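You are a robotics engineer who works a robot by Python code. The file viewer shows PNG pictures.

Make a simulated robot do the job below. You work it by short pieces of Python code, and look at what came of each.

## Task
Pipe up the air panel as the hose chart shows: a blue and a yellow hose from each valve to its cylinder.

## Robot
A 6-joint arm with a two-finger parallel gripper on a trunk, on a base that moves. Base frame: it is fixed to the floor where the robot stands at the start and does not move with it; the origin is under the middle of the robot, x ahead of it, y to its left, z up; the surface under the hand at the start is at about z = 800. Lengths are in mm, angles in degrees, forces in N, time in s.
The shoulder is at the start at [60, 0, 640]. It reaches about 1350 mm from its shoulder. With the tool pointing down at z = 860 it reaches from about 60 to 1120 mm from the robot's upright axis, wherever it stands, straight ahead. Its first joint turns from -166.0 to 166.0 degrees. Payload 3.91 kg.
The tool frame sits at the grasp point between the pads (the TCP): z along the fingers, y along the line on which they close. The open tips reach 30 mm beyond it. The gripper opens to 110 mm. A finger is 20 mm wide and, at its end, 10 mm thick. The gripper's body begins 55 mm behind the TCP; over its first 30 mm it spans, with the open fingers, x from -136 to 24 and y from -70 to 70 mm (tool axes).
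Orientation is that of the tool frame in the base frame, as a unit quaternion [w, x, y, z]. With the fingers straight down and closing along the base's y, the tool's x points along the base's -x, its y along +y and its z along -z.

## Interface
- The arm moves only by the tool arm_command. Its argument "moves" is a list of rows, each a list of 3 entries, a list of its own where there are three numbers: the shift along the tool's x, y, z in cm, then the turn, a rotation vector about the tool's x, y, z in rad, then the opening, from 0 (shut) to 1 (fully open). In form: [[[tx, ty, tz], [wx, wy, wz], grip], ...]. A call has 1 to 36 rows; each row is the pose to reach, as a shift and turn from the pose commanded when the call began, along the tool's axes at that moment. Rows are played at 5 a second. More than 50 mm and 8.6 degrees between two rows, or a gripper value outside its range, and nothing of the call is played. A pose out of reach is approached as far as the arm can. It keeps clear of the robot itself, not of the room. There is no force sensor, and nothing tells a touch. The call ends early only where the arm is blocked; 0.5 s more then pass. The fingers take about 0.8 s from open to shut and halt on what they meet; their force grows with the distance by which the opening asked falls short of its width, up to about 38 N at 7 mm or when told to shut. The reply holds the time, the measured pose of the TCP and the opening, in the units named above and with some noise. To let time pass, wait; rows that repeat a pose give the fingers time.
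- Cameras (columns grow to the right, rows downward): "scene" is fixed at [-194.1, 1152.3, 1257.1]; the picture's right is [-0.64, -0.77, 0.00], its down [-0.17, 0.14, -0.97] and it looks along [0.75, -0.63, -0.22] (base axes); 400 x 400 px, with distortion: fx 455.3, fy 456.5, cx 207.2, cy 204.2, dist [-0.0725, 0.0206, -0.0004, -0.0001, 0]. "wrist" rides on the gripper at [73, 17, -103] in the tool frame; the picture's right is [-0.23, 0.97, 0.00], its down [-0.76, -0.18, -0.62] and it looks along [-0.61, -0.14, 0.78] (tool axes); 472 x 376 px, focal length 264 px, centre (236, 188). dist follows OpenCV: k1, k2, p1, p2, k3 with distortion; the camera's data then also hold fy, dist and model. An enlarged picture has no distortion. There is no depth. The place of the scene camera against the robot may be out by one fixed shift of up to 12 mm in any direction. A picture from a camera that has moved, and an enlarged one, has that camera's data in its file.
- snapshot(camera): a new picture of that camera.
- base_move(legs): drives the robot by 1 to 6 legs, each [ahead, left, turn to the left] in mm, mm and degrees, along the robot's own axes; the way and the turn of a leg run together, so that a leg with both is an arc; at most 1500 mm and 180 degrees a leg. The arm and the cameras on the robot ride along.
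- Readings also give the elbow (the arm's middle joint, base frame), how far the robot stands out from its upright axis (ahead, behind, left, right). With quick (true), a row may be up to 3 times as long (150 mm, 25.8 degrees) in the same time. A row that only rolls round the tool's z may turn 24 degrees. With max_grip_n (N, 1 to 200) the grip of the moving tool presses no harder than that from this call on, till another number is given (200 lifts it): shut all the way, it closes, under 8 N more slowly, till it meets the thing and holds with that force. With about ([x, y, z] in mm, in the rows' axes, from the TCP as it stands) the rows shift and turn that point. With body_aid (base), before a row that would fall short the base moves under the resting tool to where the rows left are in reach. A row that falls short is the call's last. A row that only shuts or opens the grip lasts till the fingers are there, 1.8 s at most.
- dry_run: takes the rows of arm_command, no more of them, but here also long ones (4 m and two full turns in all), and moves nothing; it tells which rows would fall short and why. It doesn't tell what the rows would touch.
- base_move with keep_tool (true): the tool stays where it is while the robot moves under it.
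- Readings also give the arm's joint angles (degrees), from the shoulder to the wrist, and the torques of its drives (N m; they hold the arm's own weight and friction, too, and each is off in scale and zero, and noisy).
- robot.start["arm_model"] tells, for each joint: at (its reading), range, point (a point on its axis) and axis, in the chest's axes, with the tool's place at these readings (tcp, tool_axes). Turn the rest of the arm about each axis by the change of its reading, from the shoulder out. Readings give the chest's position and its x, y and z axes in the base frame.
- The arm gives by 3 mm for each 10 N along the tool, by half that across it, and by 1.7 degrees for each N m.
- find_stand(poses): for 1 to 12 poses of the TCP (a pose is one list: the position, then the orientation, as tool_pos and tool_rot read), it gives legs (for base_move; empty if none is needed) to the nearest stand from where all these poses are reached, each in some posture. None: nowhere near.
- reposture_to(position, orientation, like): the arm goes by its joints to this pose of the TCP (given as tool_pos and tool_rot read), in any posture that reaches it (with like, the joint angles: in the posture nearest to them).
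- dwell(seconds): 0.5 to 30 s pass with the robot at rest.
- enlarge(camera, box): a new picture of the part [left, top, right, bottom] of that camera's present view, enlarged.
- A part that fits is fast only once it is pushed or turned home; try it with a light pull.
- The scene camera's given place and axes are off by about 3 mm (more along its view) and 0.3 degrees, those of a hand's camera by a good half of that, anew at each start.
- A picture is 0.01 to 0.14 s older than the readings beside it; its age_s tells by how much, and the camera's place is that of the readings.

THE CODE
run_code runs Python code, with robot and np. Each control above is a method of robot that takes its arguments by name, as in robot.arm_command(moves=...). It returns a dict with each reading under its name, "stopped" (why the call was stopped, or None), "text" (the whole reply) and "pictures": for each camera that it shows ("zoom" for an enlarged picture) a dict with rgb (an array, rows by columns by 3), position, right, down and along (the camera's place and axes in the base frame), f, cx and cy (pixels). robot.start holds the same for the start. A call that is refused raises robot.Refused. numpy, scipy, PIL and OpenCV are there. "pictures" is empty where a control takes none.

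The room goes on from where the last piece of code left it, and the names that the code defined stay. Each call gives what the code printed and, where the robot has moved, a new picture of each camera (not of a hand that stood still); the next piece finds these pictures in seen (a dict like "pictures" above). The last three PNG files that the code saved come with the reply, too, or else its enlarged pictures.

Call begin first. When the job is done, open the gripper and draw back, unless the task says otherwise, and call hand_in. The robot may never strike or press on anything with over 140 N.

Request:
begin()

```text
The code runs in /workdir/runs/start0.
t: 0.0
tool_pos: [586.4, -91.9, 1163.6]
tool_rot: [-0.001, 0.0, 1.0, 0.0]
finger_gap: 109.9
joint angles: [10.0, -4.5, 0.0, 85.0, 0.0, 99.5, -10.0]
joint torques: [0.02, -26.54, -0.16, -19.6, -0.03, -0.08, 0.11]
elbow: [58.2, -2.0, 1232.2]
robot x, y, heading: [-1.9, 3.1, 0.1]
stands out: [725.0, 305.0, 305.0, 305.0]
chest position: [61.2, 1.1, 639.3]
chest axes: [[1.0, 0.0, -0.0026], [0.0, 1.0, 0.0003], [0.0026, -0.0003, 1.0]]
at 0 s; pictures: scene, wrist
```

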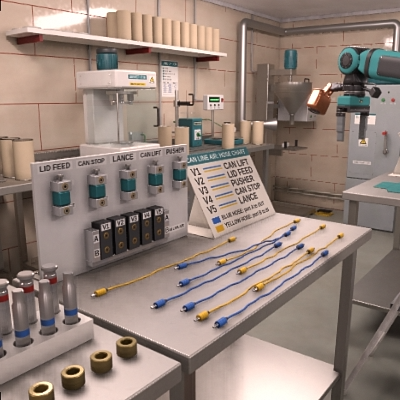

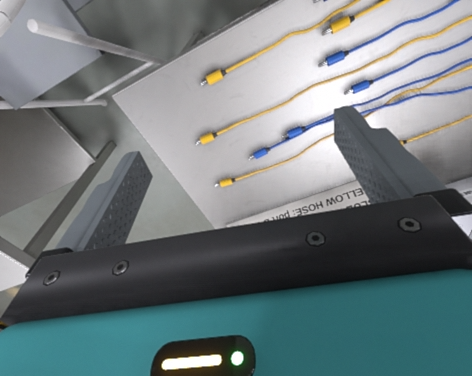

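```python
import json
from PIL import Image
print({k:(v if k not in('pictures',) else None) for k,v in robot.start.items()})
def sv(p,name,s=1):
    im=Image.fromarray(p['rgb'])
    if s!=1: im=im.resize((int(im.width*s),int(im.height*s)),Image.LANCZOS)
    im.save(name)
r=robot.enlarge(camera='scene',box=[180,140,290,250]); sv(r['pictures']['zoom'],'a.png'); print(r['text'])
r=robot.enlarge(camera='scene',box=[25,130,205,310]); sv(r['pictures']['zoom'],'b.png')
r=robot.enlarge(camera='scene',box=[80,150,360,350]); sv(r['pictures']['zoom'],'c.png')
print({k:v for k,v in r['pictures']['zoom'].items() if k!='rgb'}, r['pictures']['zoom']['rgb'].shape)
```

```text
{'stopped': None, 'text': 't: 0.0\ntool_pos: [586.4, -91.9, 1163.6]\ntool_rot: [-0.001, 0.0, 1.0, 0.0]\nfinger_gap: 109.9\njoint angles: [10.0, -4.5, 0.0, 85.0, 0.0, 99.5, -10.0]\njoint torques: [0.02, -26.54, -0.16, -19.6, -0.03, -0.08, 0.11]\nelbow: [58.2, -2.0, 1232.2]\nrobot x, y, heading: [-1.9, 3.1, 0.1]\nstands out: [725.0, 305.0, 305.0, 305.0]\nchest position: [61.2, 1.1, 639.3]\nchest axes: [[1.0, 0.0, -0.0026], [0.0, 1.0, 0.0003], [0.0026, -0.0003, 1.0]]', 't': 0.0, 'tool_pos': [586.4, -91.9, 1163.6], 'tool_rot': [-0.001, 0.0, 1.0, 0.0], 'finger_gap': 109.9, 'joint angles': [10.0, -4.5, 0.0, 85.0, 0.0, 99.5, -10.0], 'joint torques': [0.02, -26.54, -0.16, -19.6, -0.03, -0.08, 0.11], 'elbow': [58.2, -2.0, 1232.2], 'robot x, y, heading': [-1.9, 3.1, 0.1], 'stands out': [725.0, 305.0, 305.0, 305.0], 'chest position': [61.2, 1.1, 639.3], 'chest axes': [[1.0, 0.0, -0.0026], [0.0, 1.0, 0.0003], [0.0026, -0.0003, 1.0]], 'pictures': None, 'arm_model': {'at': [10.01, -4.52, 0.0, 84.97, 0.01, 99.45, -10.01], 'range': [[-164.0, 164.0], [-84.0, 118.0], [0.0, 0.0], [2.0, 147.0], [-164.0, 164.0], [-115.0, 115.0], [-172.0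, 172.0]], 'point': [[-1.3, 0.1, -149.3], [-1.6, 0.2, 0.7], [-15.9, 2.7, 177.9], [-3.8, 0.5, 595.3], [158.5, -28.2, 670.3], [519.7, -92.0, 733.0], [520.0, -92.0, 663.0]], 'axis': [[0.0026, -0.0003, -1.0], [0.1739, 0.9848, 0.0002], [0.0, 0.0, 0.0], [0.1739, 0.9848, 0.0002], [0.9707, -0.1714, 0.1684], [0.1738, 0.9848, 0.0004], [0.0042, -0.0004, -1.0]], 'slides': [False, False, False, False, False, False, False], 'tcp': [520.6, -92.1, 528.0], 'tool_axes': [[-1.0, 0.0, -0.0042], [0.0, 1.0, -0.0004], [0.0042, -0.0004, -1.0]]}}
3.62 times; it has an f, cx and cy of its own
{'position': array([-194.1, 1152.3, 1257.1]), 'right': array([-0.644, -0.765,  0.   ]), 'down': array([-0.1713,  0.1442, -0.9746]), 'along': array([ 0.7456, -0.6276, -0.2239]), 'f': 641.1, 'cx': 181.4, 'cy': 134.3, 'age_s': 0.064} (400, 400, 3)
at 0 s; pictures: a.png, b.png, c.png
```

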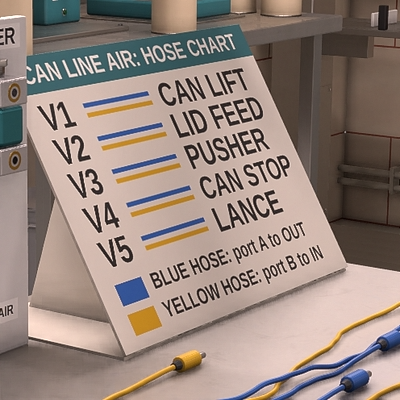

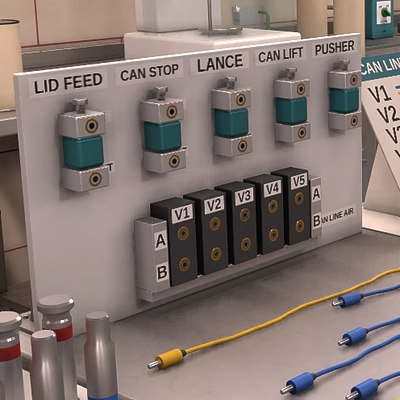

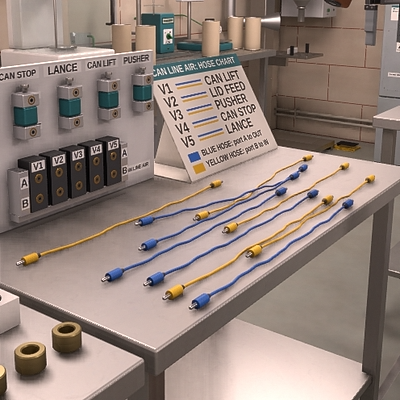

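```python
import cv2, time
from scipy.spatial.transform import Rotation as Rot
np.set_printoptions(precision=2,suppress=True,linewidth=150)
def ray(p,u,v):
    if 'dist' in p and p['dist'] is not None:
        K=np.array([[p['f'],0,p['cx']],[0,p.get('fy',p['f']),p['cy']],[0,0,1.]])
        x,y=cv2.undistortPoints(np.array([[[u,v]]],float),K,np.array(p['dist'],float))[0,0]
    else:
        x=(u-p['cx'])/p['f']; y=(v-p['cy'])/p.get('fy',p['f'])
    d=np.array(p['along'])+x*np.array(p['right'])+y*np.array(p['down'])
    return np.array(p['position'],float),d/np.linalg.norm(d)
def onz(p,u,v,z):
    o,d=ray(p,u,v); return o+d*(z-o[2])/d[2]
def proj(p,X):
    X=np.atleast_2d(X)-np.array(p['position'])
    c=np.stack([X@np.array(p['right']),X@np.array(p['down']),X@np.array(p['along'])],1)
    if 'dist' in p and p['dist'] is not None:
        K=np.array([[p['f'],0,p['cx']],[0,p.get('fy',p['f']),p['cy']],[0,0,1.]])
        return cv2.projectPoints(c,np.zeros(3),np.zeros(3),K,np.array(p['dist'],float))[0][:,0]
    return np.stack([p['cx']+p['f']*c[:,0]/c[:,2],p['cy']+p.get('fy',p['f'])*c[:,1]/c[:,2]],1)
S0=robot.start['pictures']['scene']; W0=robot.start['pictures']['wrist']
print({k:v for k,v in S0.items() if k!='rgb'});print({k:v for k,v in W0.items() if k!='rgb'})
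for n,(u,v) in dict(panelL=(44,284),panelR=(187,234),tabNear=(187,362),tabR=(371,229),chartL=(214,238),chartR=(275,214),y1a=(97,292),y1b=(231,240),b5a=(220,322),b5b=(324,253)).items(): print(n,onz(S0,u,v,800))
r=robot.enlarge(camera='scene',box=[40,160,110,230]); sv(r['pictures']['zoom'],'a.png',2)
r=robot.enlarge(camera='scene',box=[85,200,185,275]); sv(r['pictures']['zoom'],'b.png',2)
r=robot.enlarge(camera='scene',box=[145,265,245,340]); sv(r['pictures']['zoom'],'c.png',2)
```

```text
{'position': array([-194.1, 1152.3, 1257.1]), 'right': array([-0.64, -0.77,  0.  ]), 'down': array([-0.17,  0.14, -0.97]), 'along': array([ 0.75, -0.63, -0.22]), 'f': 455.3, 'cx': 207.2, 'cy': 204.2, 'fy': 456.5, 'dist': array([-0.07,  0.02, -0.  , -0.  ,  0.  ]), 'model': 'radial', 'age_s': 0.064}
{'position': array([ 514.3,  -75.6, 1267.9]), 'right': array([0.23, 0.97, 0.  ]), 'down': array([ 0.76, -0.18,  0.62]), 'along': array([ 0.61, -0.14, -0.78]), 'f': 264.1, 'cx': 236.0, 'cy': 188.0, 'age_s': 0.046}
panelL [900.28 777.7  800.  ]
panelR [1018.77  223.61  800.  ]
tabNear [385.24 712.07 800.  ]
tabR [ 633.52 -326.65  800.  ]
chartL [922.47 182.29 800.  ]
chartR [1011.53 -226.49  800.  ]
y1a [768.81 694.62 800.  ]
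y1b [868.75 153.61 800.  ]
b5a [460.78 565.64 800.  ]
b5b [586.05  26.67 800.  ]
at 0 s; pictures: a.png, b.png, c.png
```

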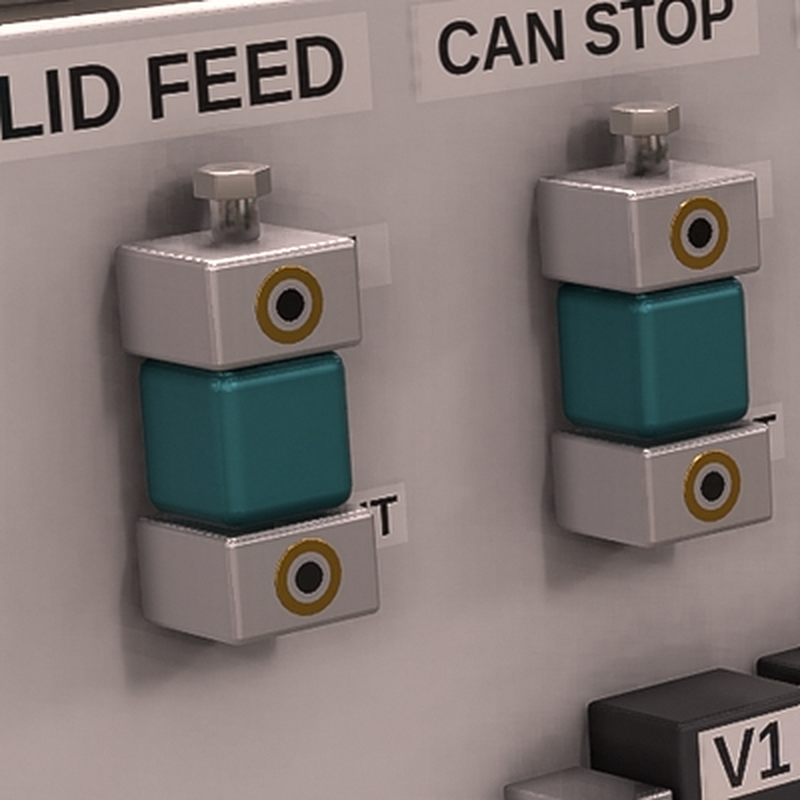

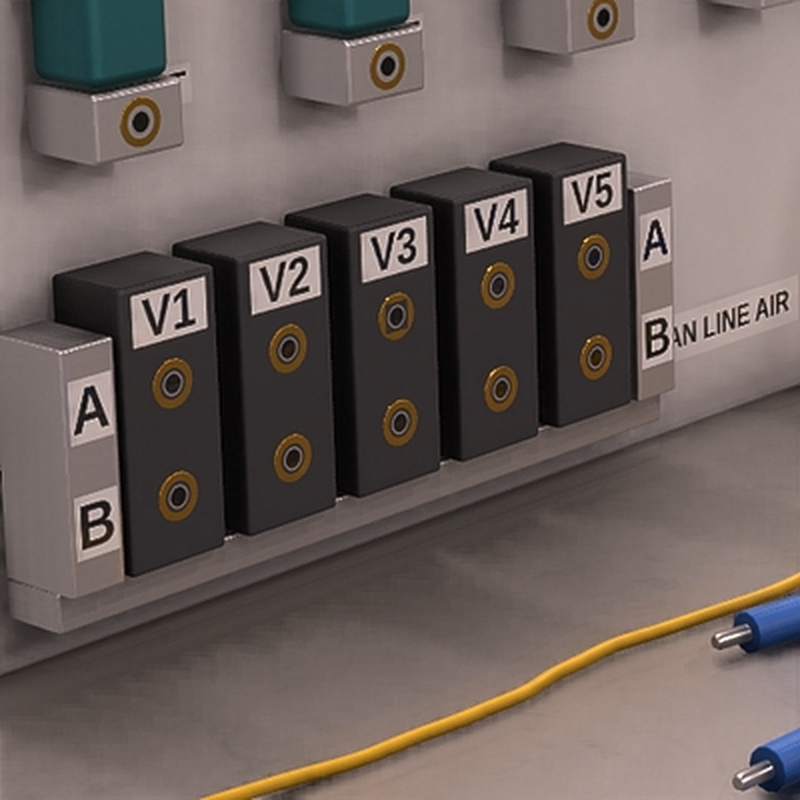

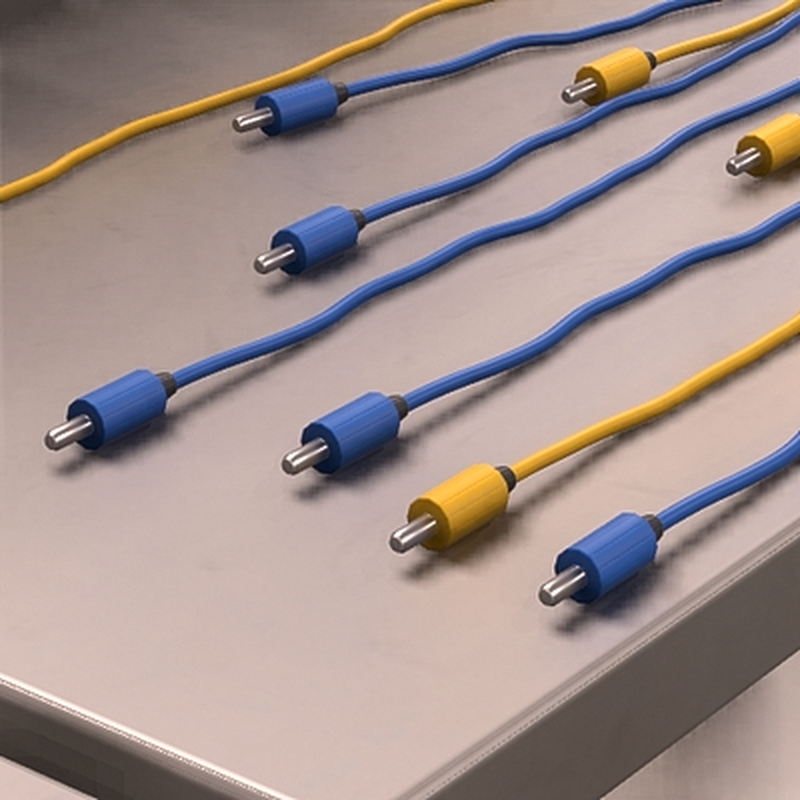

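```python
r=robot.enlarge(camera='scene',box=[295,40,400,145]); sv(r['pictures']['zoom'],'a.png',2)
Z=r['pictures']['zoom']
T=np.array(robot.start['tool_pos'])
R0=Rot.from_quat(np.roll(robot.start['tool_rot'],-1)).as_matrix()
for q in [(0,0,0),(0,0,30),(-136,70,-55),(24,70,-55),(-136,-70,-55),(24,-70,-55),(73,17,-103)]:
    print(q,2*proj(Z,T+R0@np.array(q)))
r=robot.enlarge(camera='scene',box=[225,205,355,300]); sv(r['pictures']['zoom'],'b.png',2)
```

```text
(0, 0, 0) [[438.39 695.19]]
(0, 0, 30) [[433.27 768.18]]
(-136, 70, -55) [[ 73.19 556.3 ]]
(24, 70, -55) [[402.3  563.95]]
(-136, -70, -55) [[267.74 550.9 ]]
(24, -70, -55) [[592.78 557.61]]
(73, 17, -103) [[599.74 437.54]]
at 0 s; pictures: a.png, b.png
```

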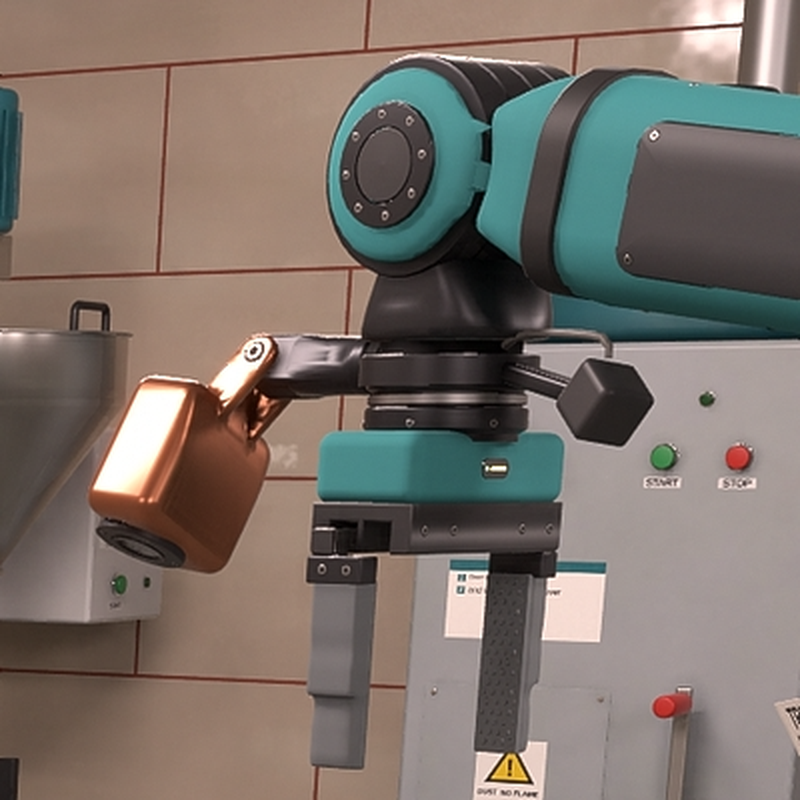

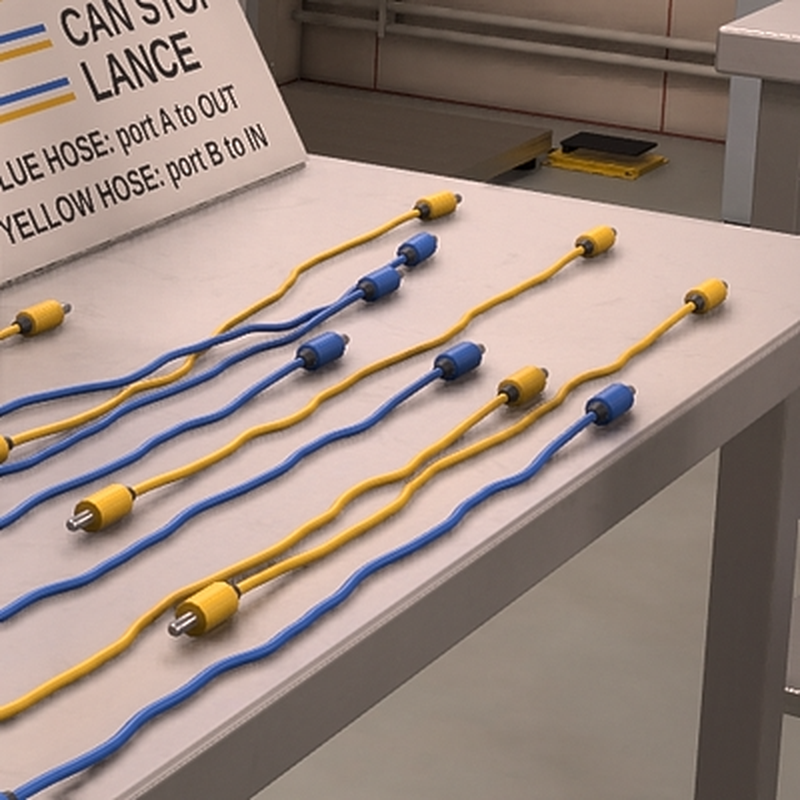

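```python
from scipy.spatial.transform import Slerp
class St: pass
st=St()
def q2R(q): return Rot.from_quat(np.roll(np.array(q,float),-1)).as_matrix()
def R2q(R): return list(np.roll(Rot.from_matrix(R).as_quat(),1))
def sync(r):
    st.p=np.array(r['tool_pos'],float); st.R=q2R(r['tool_rot']); st.last=r
sync(robot.start); st.g=1.0
def rows_to(way,p0,R0,step=35,astep=6.5):
    rows=[];pa,Ra=p0,R0
    for (p,R,g) in way:
        p=np.array(p,float)
        rv=Rot.from_matrix(Ra.T@R).as_rotvec()
        n=max(1,int(np.ceil(max(np.linalg.norm(p-pa)/step,np.degrees(np.linalg.norm(rv))/astep))))
        for i in range(1,n+1):
            rows.append((pa+(p-pa)*i/n,Ra@Rot.from_rotvec(rv*i/n).as_matrix(),g))
        pa,Ra=p,R
    return rows
def fmt(rows,p0,R0):
    return [[[float(x) for x in R0.T@(p-p0)/10],[float(x) for x in Rot.from_matrix(R0.T@R).as_rotvec()],float(g)] for p,R,g in rows]
def play(rows,**kw):
    r=None
    while rows:
        ch,rows=rows[:30],rows[30:]
        r=robot.arm_command(moves=fmt(ch,st.p,st.R),**kw)
        st.last=r; st.g=ch[-1][2]
        if r['stopped']:
            print('STOPPED',r['stopped'],r['text']); sync(r); raise RuntimeError('stopped')
        st.p,st.R=ch[-1][0].copy(),ch[-1][1].copy()
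    return r
def goto(p=None,R=None,g=None,step=35,astep=6.5,hold=0,**kw):
    p=st.p if p is None else np.array(p,float); R=st.R if R is None else R; g=st.g if g is None else g
    rows=rows_to([(p,R,g)],st.p,st.R,step,astep)+[(p,R,g)]*hold
    return play(rows,**kw)
def err(r=None):
    r=r or st.last
    return np.array(r['tool_pos'])-st.p, np.degrees(Rot.from_matrix(q2R(r['tool_rot'])@st.R.T).as_rotvec())
def Rz(a): return Rot.from_euler('z',a,degrees=True).as_matrix()
def Ry(a): return Rot.from_euler('y',a,degrees=True).as_matrix()
def Rx(a): return Rot.from_euler('x',a,degrees=True).as_matrix()
RD=np.diag([-1.,1,-1])
def RA(yaw,th): return Rz(yaw)@Ry(-th)@RD   # camera behind, fingers tilted toward heading yaw
def RB(yaw,th): return Rz(yaw)@Ry(-th)@Rz(180)@RD
print(RA(0,50))
r=goto([420,330,1250],RA(90,5))
print(r['text'],err())
```

```text
[[-0.64  0.    0.77]
 [ 0.    1.    0.  ]
 [-0.77  0.   -0.64]]
t: 4.3
tool_pos: [416.8, 331.0, 1249.4]
tool_rot: [-0.032, 0.707, -0.706, -0.031]
finger_gap: 109.9
joint angles: [-41.4, -7.5, 0.0, 78.5, 3.8, 105.4, -47.6]
joint torques: [0.03, -20.52, 0.1, -17.35, 0.19, -0.15, 0.02]
elbow: [35.7, -20.6, 1232.5]
joints allow a turn about the tool's z of: [200.0, -100.0]
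robot x, y, heading: [-1.9, 3.1, 0.1]
stands out: [486.0, 305.0, 464.0, 305.0]
chest position: [60.5, 0.6, 639.1]
chest axes: [[1.0, 0.0, -0.0018], [0.0, 1.0, -0.0008], [0.0018, 0.0008, 1.0]] (array([-3.2,  1. , -0.6]), array([ 0.11, -0.08,  0.08]))
at 4 s; pictures: scene, wrist
```

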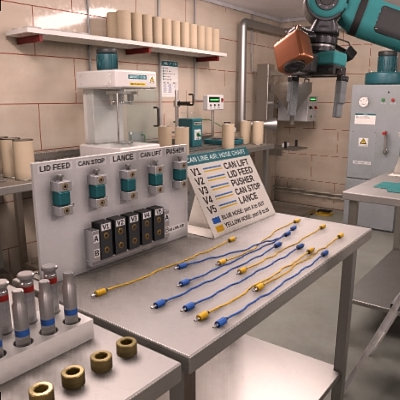

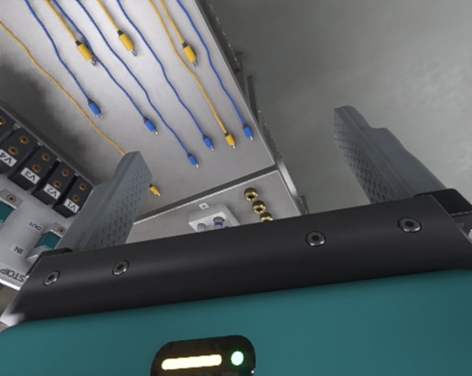

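```python
r=goto([450,0,1250],RA(0,5))
r=robot.base_move(legs=[[25,230,0],[0,0,12.5]]); print(r['text']); sync(r)
r=goto([640,400,1120],RA(12.5+10,45)); print(r['text'],err())
```

```text
t: 11.1
tool_pos: [462.4, 328.5, 1250.2]
tool_rot: [0.045, -0.109, 0.993, 0.006]
finger_gap: 109.9
joint angles: [-0.1, -16.9, 0.0, 86.4, 0.0, 105.3, 0.2]
joint torques: [0.1, -7.86, 0.17, -18.0, 0.19, -0.3, 0.06]
elbow: [-42.2, 216.0, 1222.0]
robot x, y, heading: [26.4, 229.7, 12.7]
stands out: [582.0, 305.0, 305.0, 305.0]
chest position: [85.2, 243.4, 639.4]
chest axes: [[0.9758, 0.2185, -0.0014], [-0.2185, 0.9758, 0.0], [0.0014, 0.0003, 1.0]]
t: 13.1
tool_pos: [640.8, 397.5, 1121.2]
tool_rot: [0.376, -0.179, 0.906, 0.073]
finger_gap: 109.9
joint angles: [-0.8, -15.7, 0.0, 105.8, 8.6, 45.4, -12.5]
joint torques: [-0.2, -13.02, -0.44, -20.22, 0.16, -0.7, 0.05]
elbow: [-28.9, 218.0, 1221.8]
joints allow a turn about the tool's z of: [180.0, -160.0]
robot x, y, heading: [26.4, 229.8, 12.7]
stands out: [702.0, 305.0, 305.0, 305.0]
chest position: [85.5, 243.5, 639.4]
chest axes: [[0.976, 0.2177, -0.0017], [-0.2177, 0.976, 0.0], [0.0017, 0.0004, 1.0]] (array([ 0.8, -2.5,  1.2]), array([-0.1, -0.1, -0.2]))
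at 13 s; pictures: scene, wrist
```

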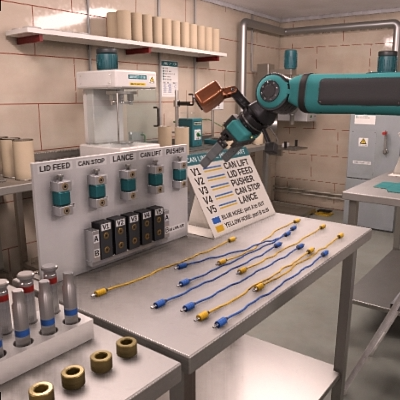

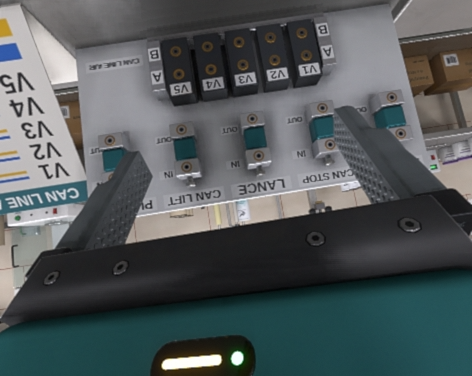

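```python
for i in range(5):
    r=robot.dwell(seconds=0.5); print(r['tool_pos'],r['tool_rot'],r['robot x, y, heading'],r['chest position'])
for i in range(3):
    r=robot.snapshot(camera='wrist'); p=r['pictures']['wrist']; print(list(r.keys()),p['position'],np.round(p['along'],5).tolist())
r=robot.enlarge(camera='wrist',box=[70,0,440,230]); Z=r['pictures']['zoom']; print(Z['rgb'].shape,Z['f'])
Image.fromarray(Z['rgb'][::-1,::-1]).resize((Z['rgb'].shape[1]*2,Z['rgb'].shape[0]*2),Image.LANCZOS).save('a.png')
print(st.p)
```

```text
[641.1, 397.6, 1121.0] [0.377, -0.178, 0.906, 0.072] [26.4, 229.8, 12.7] [85.5, 243.5, 639.4]
[641.1, 397.6, 1121.0] [0.377, -0.178, 0.906, 0.072] [26.4, 229.8, 12.7] [85.5, 243.5, 639.4]
[641.1, 397.6, 1121.1] [0.377, -0.178, 0.906, 0.072] [26.4, 229.8, 12.7] [85.5, 243.5, 639.4]
[641.1, 397.6, 1121.0] [0.377, -0.178, 0.906, 0.072] [26.4, 229.8, 12.7] [85.5, 243.5, 639.4]
[641.1, 397.6, 1121.1] [0.377, -0.178, 0.906, 0.072] [26.4, 229.8, 12.7] [85.5, 243.5, 639.4]
['stopped', 'text', 'taken', 'pictures'] [ 519.7  366.7 1143.6] [0.9628, 0.2411, -0.1219]
['stopped', 'text', 'taken', 'pictures'] [ 519.7  366.7 1143.6] [0.9628, 0.2411, -0.1219]
['stopped', 'text', 'taken', 'pictures'] [ 519.7  366.7 1143.6] [0.9628, 0.2411, -0.1219]
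(376, 472, 3) 336.9
[ 640.  400. 1120.]
at 16 s; pictures: scene, wrist, a.png
```

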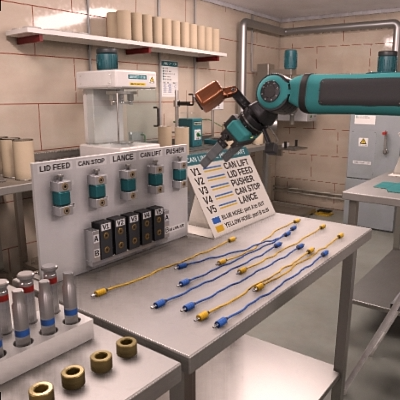

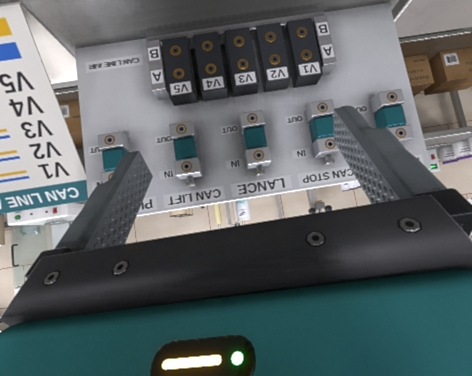

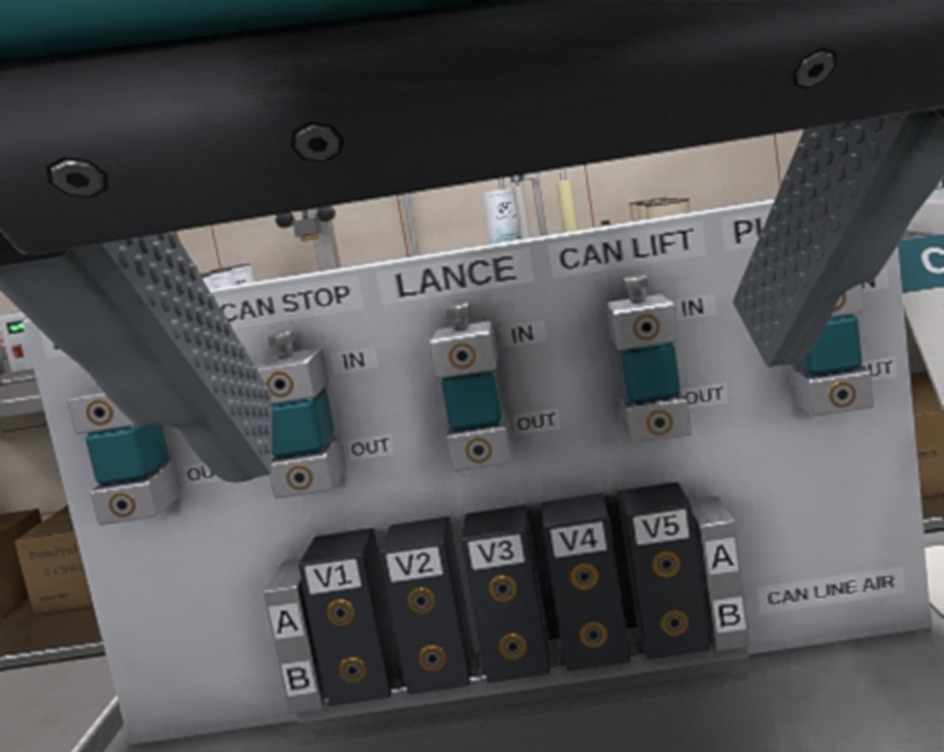

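```python
def tri(rays):
    A=np.zeros((3,3));b=np.zeros(3)
    for o,d in rays:
        M=np.eye(3)-np.outer(d,d);A+=M;b+=M@o
    X=np.linalg.solve(A,b)
    return X,[np.linalg.norm(np.cross(X-o,d)) for o,d in rays]
W1=seen['wrist']
Zs=robot.enlarge(camera='scene',box=[25,130,205,310])['pictures']['zoom']
sc=dict(V1A=(183,234),V1B=(185,265),V5A=(299,198),V5B=(300,226),LFI=(92,125),LFO=(96,180),PUO=(353,120),LAI=(240,99),LAO=(243,148))
wz=dict(V1A=(340,612),V1B=(352,670),V5A=(666,565),V5B=(674,622),LFI=(99,411),LFO=(122,504),PUO=(842,394),LAI=(461,355),LAO=(478,450))
P0={}
for k in sc:
    u,v=wz[k]
    X,e=tri([ray(Zs,*sc[k]),ray(Z,471-(u-0.5)/2,375-(v-0.5)/2)]);P0[k]=X;print(k,X,np.round(e,1))
d=P0['LFO']-P0['PUO'];print(np.degrees(np.arctan2(-d[0],d[1])),np.linalg.norm(d)/4)
d=P0['V1A']-P0['V5A'];print(np.degrees(np.arctan2(-d[0],d[1])),np.linalg.norm(d)/4)
```

```text
V1A [873.64 606.47 899.36] [2.5 2.5]
V1B [872.99 606.03 859.55] [2.7 2.7]
V5A [919.57 403.76 900.1 ] [3.6 3.6]
V5B [919.28 403.66 860.52] [2.9 2.9]
LFI [ 846.26  723.28 1052.49] [2.7 2.7]
LFO [846.23 723.09 991.25] [2. 2.]
PUO [950.89 285.7  991.32] [3.4 3.4]
LAI [ 898.37  505.63 1052.03] [2.9 2.9]
LAO [896.93 504.86 990.13] [1.3 1.3]
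13.457174205077001 112.4339089711534
12.76589984127685 51.963906559699225
at 16 s; pictures: 026_zoom.png
```

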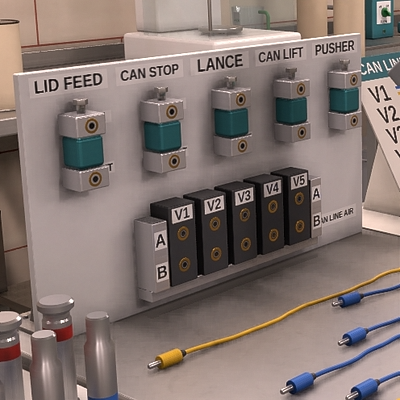

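```python
YAW=13.2
def PF(yaw=None):
    return Rz(YAW if yaw is None else yaw)
def toP(X): return PF().T@np.array(X,float)
def frP(*a): return PF()@np.array(a[0] if len(a)==1 else a,float)
for k in P0: print(k,toP(P0[k]))
CY=['LF','CS','LA','CL','PU']
PORT={}
for i in range(5):
    PORT[f'V{i+1}A']=frP(988,391-52*i,900);PORT[f'V{i+1}B']=frP(988,391-52*i,860)
    PORT[CY[i]+'I']=frP(990,511-112.4*i,1052);PORT[CY[i]+'O']=frP(990,511-112.4*i,991)
# given camera-in-tool transform
CW_p=R0.T@(W0['position']-T)
print(CW_p,[R0.T@W0[k] for k in('right','down','along')])
r=goto(frP(880,287,960),RA(YAW,50)); r=robot.dwell(seconds=0.5);print(r['text'],err(r))
W=robot.snapshot(camera='wrist')['pictures']['wrist']
def zoomat(cam,p,X,half):
    u,v=proj(p,X)[0]; H,Wd=p['rgb'].shape[:2]
    hw=half*Wd/H
    box=[u-hw,v-half,u+hw,v+half]
    dx=max(0,-box[0])-max(0,box[2]-Wd); dy=max(0,-box[1])-max(0,box[3]-H)
    box=[int(round(box[0]+dx)),int(round(box[1]+dy)),int(round(box[2]+dx)),int(round(box[3]+dy))]
    return robot.enlarge(camera=cam,box=box)['pictures']['zoom']
t0=time.time()
Za=zoomat('wrist',W,PORT['V3A'],31);Zb=zoomat('wrist',W,PORT['CLO'],31);print(time.time()-t0,Za['f'],Za['cx'],Za['cy'])
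Image.fromarray(np.hstack([Za['rgb'],Zb['rgb']])).save('a.png')
```

```text
V1A [989.04 390.96 899.36]
V1B [988.31 390.67 859.55]
V5A [987.47 183.11 900.1 ]
V5B [987.17 183.07 860.52]
LFI [ 989.06  510.93 1052.49]
LFO [988.99 510.75 991.25]
PUO [991.01  61.02 991.32]
LAI [ 990.1   287.13 1052.03]
LAO [988.52 286.7  990.13]
[  72.31   16.3  -104.16] [array([-0.23,  0.97, -0.  ]), array([-0.76, -0.18, -0.62]), array([-0.61, -0.14,  0.78])]
t: 18.1
tool_pos: [792.4, 480.5, 961.1]
tool_rot: [0.421, -0.104, 0.9, 0.048]
finger_gap: 109.9
joint angles: [-7.5, 0.9, 0.0, 108.4, -14.9, 21.2, 18.4]
joint torques: [0.26, -35.21, 0.47, -19.88, 0.0, -0.75, 0.0]
elbow: [136.7, 263.2, 1232.3]
robot x, y, heading: [26.4, 229.8, 12.7]
stands out: [857.0, 305.0, 305.0, 305.0]
chest position: [87.4, 243.5, 639.1]
chest axes: [[0.976, 0.2177, -0.0031], [-0.2177, 0.976, -0.0003], [0.003, 0.001, 1.0]] (array([1.19, 0.13, 1.1 ]), array([-0.04, -0.14, -0.05]))
1.0454845428466797 1598.3 205.7 635.8
at 18 s; pictures: scene, wrist, a.png
```

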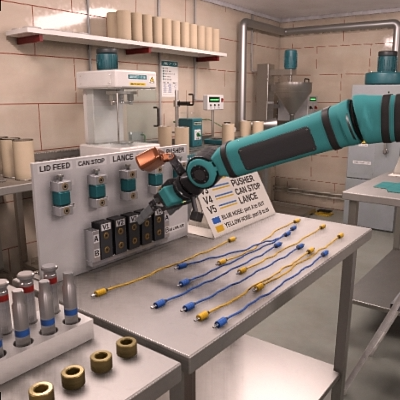

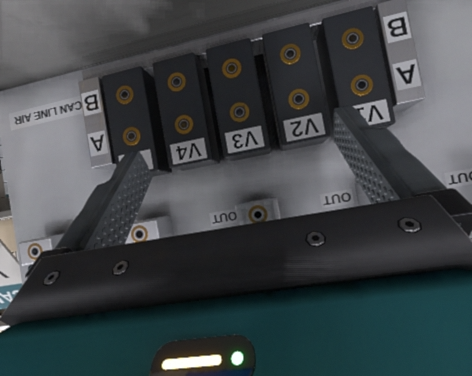

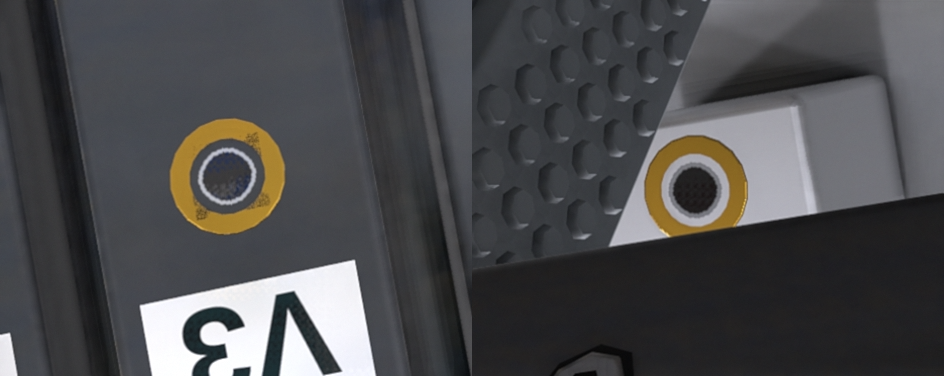

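```python
def rectify(Z,C,e1,e2,half,res):
    n=int(round(2*half/res)); s=(np.arange(n)-(n-1)/2)*res
    A,B=np.meshgrid(s,s)
    X=C+A.reshape(-1,1)*e1+B.reshape(-1,1)*e2
    uv=proj(Z,X).astype(np.float32)+PIXOFF
    return cv2.remap(Z['rgb'],uv[:,0].reshape(n,n),uv[:,1].reshape(n,n),cv2.INTER_LINEAR,borderValue=(0,0,0)),s
PIXOFF=np.float32(-0.5)
def fitcirc(P):
    A=np.c_[2*P,np.ones(len(P))];c=np.linalg.lstsq(A,(P**2).sum(1),rcond=None)[0]
    return c[:2],np.sqrt(c[2]+c[0]**2+c[1]**2)
def ringfit(Z,C,half=18,res=0.1):
    e1=frP(0,-1,0);e2=np.array([0,0,-1.])
    im,s=rectify(Z,C,e1,e2,half,res)
    hsv=cv2.cvtColor(cv2.GaussianBlur(im,(0,0),1.0),cv2.COLOR_RGB2HSV)
    m=((hsv[...,0]>10)&(hsv[...,0]<28)&(hsv[...,1]>105)&(hsv[...,2]>45)).astype(np.uint8)
    m=cv2.morphologyEx(m,cv2.MORPH_CLOSE,np.ones((7,7),np.uint8))
    cs,_=cv2.findContours(m,cv2.RETR_EXTERNAL,cv2.CHAIN_APPROX_NONE)
    if not cs: return None,im
    c=max(cs,key=len)[:,0].astype(float); P=s[0]+c*res
    if len(P)<200: return None,im
    rng=np.random.default_rng(0);best=None
    for it in range(150):
        try: cc,rr=fitcirc(P[rng.choice(len(P),3,replace=False)])
        except Exception: continue
        if not 7.5<rr<10: continue
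        inl=np.abs(np.linalg.norm(P-cc,axis=1)-rr)<0.25
        if best is None or inl.sum()>best.sum(): best=inl
    if best is None: return None,im
    for it in range(3):
        cc,rr=fitcirc(P[best]); best=np.abs(np.linalg.norm(P-cc,axis=1)-rr)<0.3
    ang=np.arctan2(*(P[best]-cc).T); cov=len(np.unique((ang/np.pi*18).round()%36))/36
    return dict(X=C+cc[0]*e1+cc[1]*e2,r=rr,cov=cov),im
def camR(p): 
    M=np.stack([p['right'],p['down'],p['along']],1); U,_,Vt=np.linalg.svd(M); return U@Vt
OBS=[]
def observe(cam,tag,names=None,mincov=0.85):
    p=robot.snapshot(camera=cam)['pictures'][cam]; H,Wd=p['rgb'].shape[:2]; got=[]
    for k in names or PORT:
        X=PORT[k]; 
        if (X-p['position'])@p['along']<30: continue
        u,v=proj(p,X)[0]
        if not(10<u<Wd-10 and 10<v<H-10): continue
        if cam=='wrist' and v>262-u*0.155: continue
        dist=np.linalg.norm(X-p['position'])
        Zz=zoomat(cam,p,X,max(32,22*p['f']/dist))
        f,im=ringfit(Zz,X)
        if f and f['cov']>=mincov:
            d=camR(Zz).T@(f['X']-Zz['position'])
            OBS.append(dict(cam=cam,tag=tag,k=k,xy=d[:2]/d[2],o=np.array(Zz['position']),R=camR(Zz),r=f['r'],dist=dist)); got.append(k)
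    return got
t0=time.time()
print(observe('wrist','w0'));print(time.time()-t0)
for o in OBS: print(o['k'],round(o['r'],2))
poses=[((880,420,1000),YAW+8,50),((880,400,1090),YAW+10,45),((880,200,1090),YAW+10,45),((880,100,1080),YAW,45)]
for i,(p,y,th) in enumerate(poses):
    goto(frP(p),RA(y,th)); robot.dwell(seconds=0.6); print(observe('wrist',f'w{i+1}'))
print(time.time()-t0)
Image.new('RGB',(8,8)).save('a.png')
```

```text
['V1A', 'V1B', 'V2A', 'V2B', 'V3A', 'V3B', 'V4A', 'V4B', 'V5A', 'V5B']
10.637670993804932
V1A 8.5
V1B 8.5
V2A 8.51
V2B 8.51
V3A 8.54
V3B 8.54
V4A 8.57
V4B 8.57
V5A 8.61
V5B 8.61
['V1A', 'V1B', 'V2A', 'V2B', 'CSO', 'V3A', 'V3B', 'V4A']
['LFO', 'V2A', 'CSI', 'CSO', 'V3A', 'LAI', 'LAO', 'V4A']
['CSI', 'CSO', 'LAI', 'LAO', 'CLI', 'CLO', 'PUI', 'PUO']
['LAO', 'CLO', 'PUI', 'PUO']
38.19829773902893
at 26 s; pictures: scene, wrist, a.png
```

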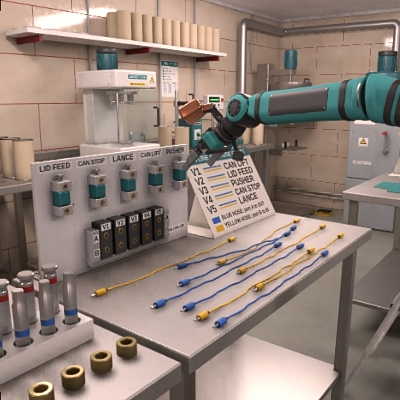

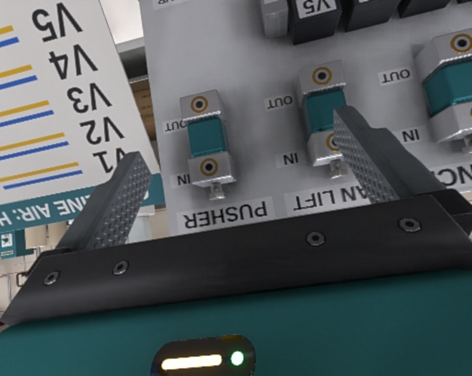

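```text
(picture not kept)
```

```python
def RAr(yaw,th,roll): return Rz(yaw)@Rx(roll)@Rz(-yaw)@RA(yaw,th)
poses=[((860,150,1010),YAW+25,45,0),((860,250,1020),YAW+5,45,35),((860,330,1020),YAW+5,45,-35),((860,470,1000),YAW-20,45,0),((890,490,1080),YAW+5,50,0),((860,300,1060),YAW+5,25,0),((910,300,930),YAW,50,0),((800,300,1050),YAW+8,50,0)]
for i,(p,y,th,ro) in enumerate(poses):
    goto(frP(p),RAr(y,th,ro)); r=robot.dwell(seconds=0.6); print(r['joint angles'],observe('wrist',f'x{i+1}'))
goto(frP(720,100,1150),RA(YAW,30))
print(observe('scene','s',mincov=0.7))
Image.new('RGB',(8,8)).save('a.png')
```

```text
[11.8, 1.2, 0.0, 101.3, 37.0, 45.1, -56.4] ['V1A', 'V1B', 'V2A', 'V2B', 'V3A', 'V3B', 'LAO', 'V4A', 'V4B', 'CLO', 'V5A', 'V5B']
[5.6, -0.1, 0.0, 104.4, 52.5, 42.5, -26.0] ['V1A', 'LFI', 'V2A', 'V2B', 'CSI', 'CSO', 'V3A', 'V3B', 'LAI', 'LAO', 'V4A', 'V4B', 'V5B']
[-18.3, 0.7, 0.0, 103.7, -53.4, 43.2, 27.7] ['V1A', 'V1B', 'V2A', 'V2B', 'CSO', 'V3A', 'V3B', 'LAI', 'LAO', 'V4A', 'CLI', 'CLO', 'V5A', 'PUO']
[-28.0, 6.5, 0.0, 96.3, -42.1, 51.5, 66.7] ['V1A', 'V1B', 'V2A', 'V2B', 'CSO', 'V3A', 'V3B', 'LAO', 'V4A', 'V4B', 'V5A', 'V5B', 'PUO']
[-24.2, 5.0, 0.0, 90.9, -23.8, 38.0, 31.4] ['LFI', 'LFO', 'V2A', 'CSO', 'LAI']
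[-7.2, 4.0, 0.0, 88.6, -0.9, 62.3, 1.7] ['V1A', 'V1B', 'LFO', 'V2A', 'V2B', 'V3A', 'V3B', 'LAO', 'V4A', 'V4B', 'V5A', 'V5B', 'PUO']
[-8.0, 4.6, 0.0, 107.6, -18.3, 18.8, 22.1] ['V1B', 'V2A', 'V2B', 'V3A', 'V3B', 'V4A', 'V4B', 'V5B']
[-7.4, -8.2, 0.0, 107.9, 1.9, 30.3, -2.4] ['V1A', 'V1B', 'LFO', 'V2A', 'V2B', 'CSI', 'CSO', 'V3A', 'V3B', 'LAI', 'LAO', 'V4A', 'V4B', 'V5A', 'V5B', 'PUI', 'PUO']
['V1A', 'V1B', 'LFI', 'LFO', 'V2A', 'V2B', 'CSI', 'CSO', 'V3A', 'V3B', 'LAI', 'LAO', 'V4A', 'V4B', 'CLI', 'CLO', 'V5A', 'V5B', 'PUI', 'PUO']
at 49 s; pictures: scene, wrist, a.png
```

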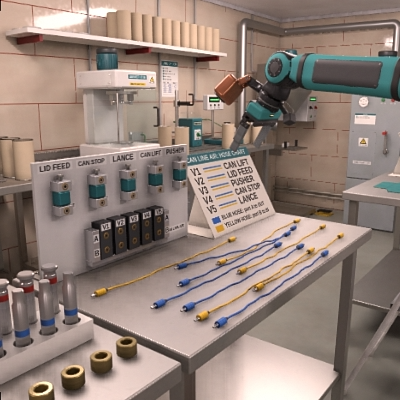

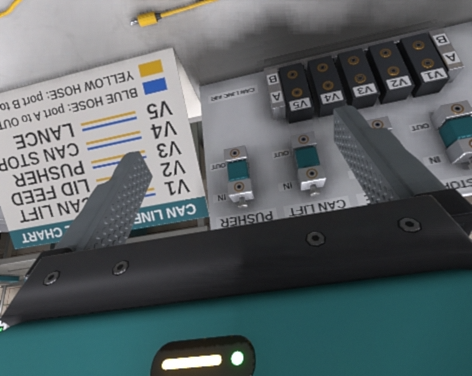

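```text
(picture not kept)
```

```python
from scipy.optimize import least_squares
names=list(PORT); tags=sorted({o['tag'] for o in OBS if o['cam']=='wrist'})
def ba(sig_p=0.5,sig_r=0.1,usef=False):
    def unpack(x):
        return x[:6],x[6:12],x[12:72].reshape(20,3),x[72:72+6*len(tags)].reshape(-1,6),x[-1]
    def res(x):
        w,s,P,E,fs=unpack(x);out=[]
        for o in OBS:
            c=w if o['cam']=='wrist' else s
            if o['cam']=='wrist': c=c+E[tags.index(o['tag'])]
            R=o['R']@Rot.from_rotvec(np.radians(c[3:])).as_matrix(); oo=o['o']+o['R']@c[:3]
            d=R.T@(P[names.index(o['k'])]-oo)
            k=(1+fs) if o['cam']=='wrist' else 1
            out+=list((k*d[:2]/d[2]-o['xy'])*o['dist']/(0.08 if o['cam']=='wrist' else 0.25))
        out+=list((E/np.array([sig_p]*3+[sig_r]*3)).ravel())
        out+=list(w/np.array([3,3,3,.4,.4,.4]))+list(s/np.array([12,12,12,.5,.5,.5]))+[fs/(0.01 if usef else 1e-6)]
        return np.array(out)
    x0=np.r_[np.zeros(12),np.array([PORT[k] for k in names]).ravel(),np.zeros(6*len(tags)),0]
    s=least_squares(res,x0,loss='soft_l1',x_scale='jac',max_nfev=40)
    return unpack(s.x),s.fun
(w,s,P,E,fs),fun=ba(usef=True)
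print('w',w,'s',s,'fs',fs,'rms',np.sqrt(np.mean(fun[:2*len(OBS)]**2)),np.abs(fun[:2*len(OBS)]).max())
for t,e in zip(tags,E): print(t,e)
for k,X in zip(names,P): print(k,toP(X))
```

```text
w [-0.05  0.91 -0.62 -0.14  0.08  0.12] s [ 3.31 -0.15 -0.82 -0.13 -0.01 -0.02] fs -0.0018622942917628593 rms 0.17341646892520507 0.4645695902316536
w0 [ 0.53 -0.12 -0.05  0.01  0.06  0.06]
w1 [-0.14  0.01 -0.18  0.01 -0.03 -0.03]
w2 [ 0.05  0.01  0.49 -0.01 -0.05  0.02]
w3 [-0.09 -0.06  0.65 -0.02 -0.06  0.04]
w4 [ 0.4   0.09  0.3  -0.04  0.05  0.02]
x1 [ 0.18  0.53 -0.75 -0.02  0.02 -0.03]
x2 [-0.25 -0.23 -0.91  0.02 -0.02 -0.06]
x3 [-0.    0.34 -0.66  0.01  0.02  0.02]
x4 [ 0.19 -0.25  0.42  0.09 -0.   -0.01]
x5 [ 0.06 -0.24 -0.02  0.    0.04 -0.  ]
x6 [-1.45 -0.23 -0.06 -0.01  0.07 -0.03]
x7 [ 0.22  0.11  0.69 -0.02 -0.01  0.04]
x8 [-0.69  0.22 -0.21 -0.02 -0.09 -0.03]
V1A [986.19 390.99 900.16]
V1B [986.24 391.06 860.2 ]
LFI [ 986.41  510.58 1052.2 ]
LFO [986.56 510.69 992.25]
V2A [985.97 339.03 900.03]
V2B [986.04 339.11 860.06]
CSI [ 985.97  398.68 1052.  ]
CSO [986.06 398.79 992.06]
V3A [985.79 287.07 899.9 ]
V3B [985.85 287.16 859.92]
LAI [ 985.58  286.79 1051.78]
LAO [985.64 286.9  991.82]
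V4A [985.6  235.11 899.79]
V4B [985.63 235.19 859.84]
CLI [ 985.13  174.85 1051.56]
CLO [985.2  174.98 991.59]
V5A [985.39 183.16 899.71]
V5B [985.43 183.24 859.75]
PUI [ 984.79   62.88 1051.37]
PUO [984.82  63.   991.39]
at 49 s; pictures: none, as the robot has not moved
```

```python
for k,X in zip(names,P): PORT[k]=X.copy()
YAW=13.0
CAL={'wrist':w.copy(),'scene':s.copy()}
def fix(p,cam):
    c=CAL[cam];R=camR(p);q=dict(p);q['position']=np.array(p['position'])+R@c[:3]
    R2=R@Rot.from_rotvec(np.radians(c[3:])).as_matrix();q['right'],q['down'],q['along']=R2.T
    q['raw']=(np.array(p['position']),R)
    return q
def snap(cam): return fix(robot.snapshot(camera=cam)['pictures'][cam],cam)
def enl(cam,box): return fix(robot.enlarge(camera=cam,box=[int(round(b)) for b in box])['pictures']['zoom'],cam)
def zat(cam,p,X,half): return fix(zoomat(cam,p,X,half),cam)
from PIL import ImageDraw
def ortho(pics,u0,u1,v0,v1,z=805,res=1.0,grid=50):
    us=np.arange(u1,u0,-res);vs=np.arange(v1,v0,-res)
    V,U=np.meshgrid(vs,us);X=np.stack([U.ravel(),V.ravel(),np.full(U.size,z)],1)@PF().T
    out=np.zeros(U.shape+(3,),np.uint8)
    for p in pics:
        uv=(proj(p,X)-0.5).astype(np.float32);H,Wd=p['rgb'].shape[:2]
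        ok=((uv[:,0]>0)&(uv[:,0]<Wd-1)&(uv[:,1]>0)&(uv[:,1]<H-1)&((X-p['position'])@p['along']>0)).reshape(U.shape)
        im=cv2.remap(p['rgb'],uv[:,0].reshape(U.shape),uv[:,1].reshape(U.shape),cv2.INTER_CUBIC)
        out[ok]=im[ok]
    im=Image.fromarray(out);d=ImageDraw.Draw(im,'RGBA')
    if grid:
        for u in range(int(np.ceil(u0/grid))*grid,int(u1),grid):
            y=(u1-u)/res;d.line([(0,y),(im.width,y)],fill=(255,0,0,50));d.text((2,y),str(u),fill=(255,0,0,255))
        for v in range(int(np.ceil(v0/grid))*grid,int(v1),grid):
            x=(v1-v)/res;d.line([(x,0),(x,im.height)],fill=(255,0,0,50));d.text((x+1,2),str(v),fill=(255,0,0,255))
    return im
def scenemap(name='map.png',u0=520,u1=1020,v0=-480,v1=620,res=1.0):
    pics=[snap('scene')]
    for x in (70,160,250):
        for y in (200,280): 
            if (x,y)!=(250,280): pics.append(enl('scene',[x,y,x+100,y+100]))
    im=ortho(pics,u0,u1,v0,v1,res=res);im.save(name);return pics
pics=scenemap()
for k in ['V1B','V5B','LFI','PUI']: print(k,toP(PORT[k]))
```

```text
V1B [984.86 394.5  860.2 ]
V5B [984.78 186.68 859.75]
LFI [ 984.63  514.02 1052.2 ]
PUI [ 984.56   66.32 1051.37]
at 49 s; pictures: map.png
```

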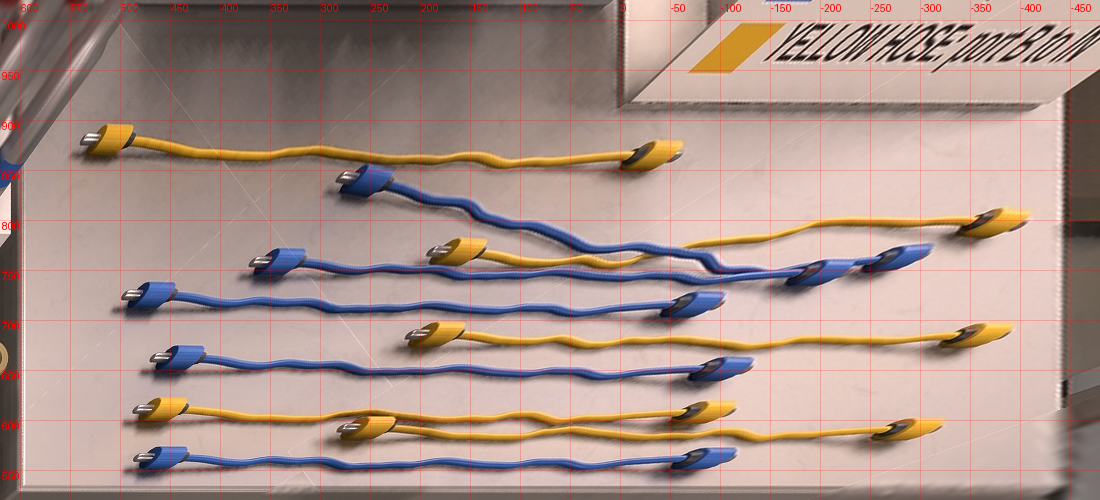

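```python
def cam_look(C,yaw,th,dist,up=-0.25):
    # tool pose (config A) so that C is seen 'dist' away, a bit above the picture centre
    R=RA(yaw,th); al=R@CWR[:,2]; dn=R@CWR[:,1]; d=al+up*dn; d/=np.linalg.norm(d)
    return np.array(C)-d*dist-R@CW_p,R
CWR=R0.T@camR(W0)
C=frP(661,440,809)
views=[]
for yaw,th,dist in [(YAW+90,-15,230),(YAW,-15,230),(YAW,15,260)]:
    p,R=cam_look(C,yaw,th,dist); print(toP(p))
    goto(p,R); r=robot.dwell(seconds=0.6); print(r['joint angles'])
    W=snap('wrist'); views.append(zat('wrist',W,C,40))
Image.fromarray(np.hstack([v['rgb'] for v in views])).save('a.png')
ims=[ortho([v],631,691,400,490,z=809,res=0.2,grid=10) for v in views]
Image.fromarray(np.hstack([np.array(i) for i in ims])).save('b.png')
```

```text
[655.64 446.85 915.8 ]
[-28.9, 0.6, 0.0, 106.6, -13.4, 80.5, -58.1]
[667.85 445.36 915.8 ]
[-21.7, 3.9, 0.0, 102.6, 5.3, 87.4, 20.5]
[594.72 448.18 928.11]
[-29.9, -11.8, 0.0, 117.4, -8.2, 61.3, 32.8]
at 60 s; pictures: scene, wrist, a.png, b.png
```

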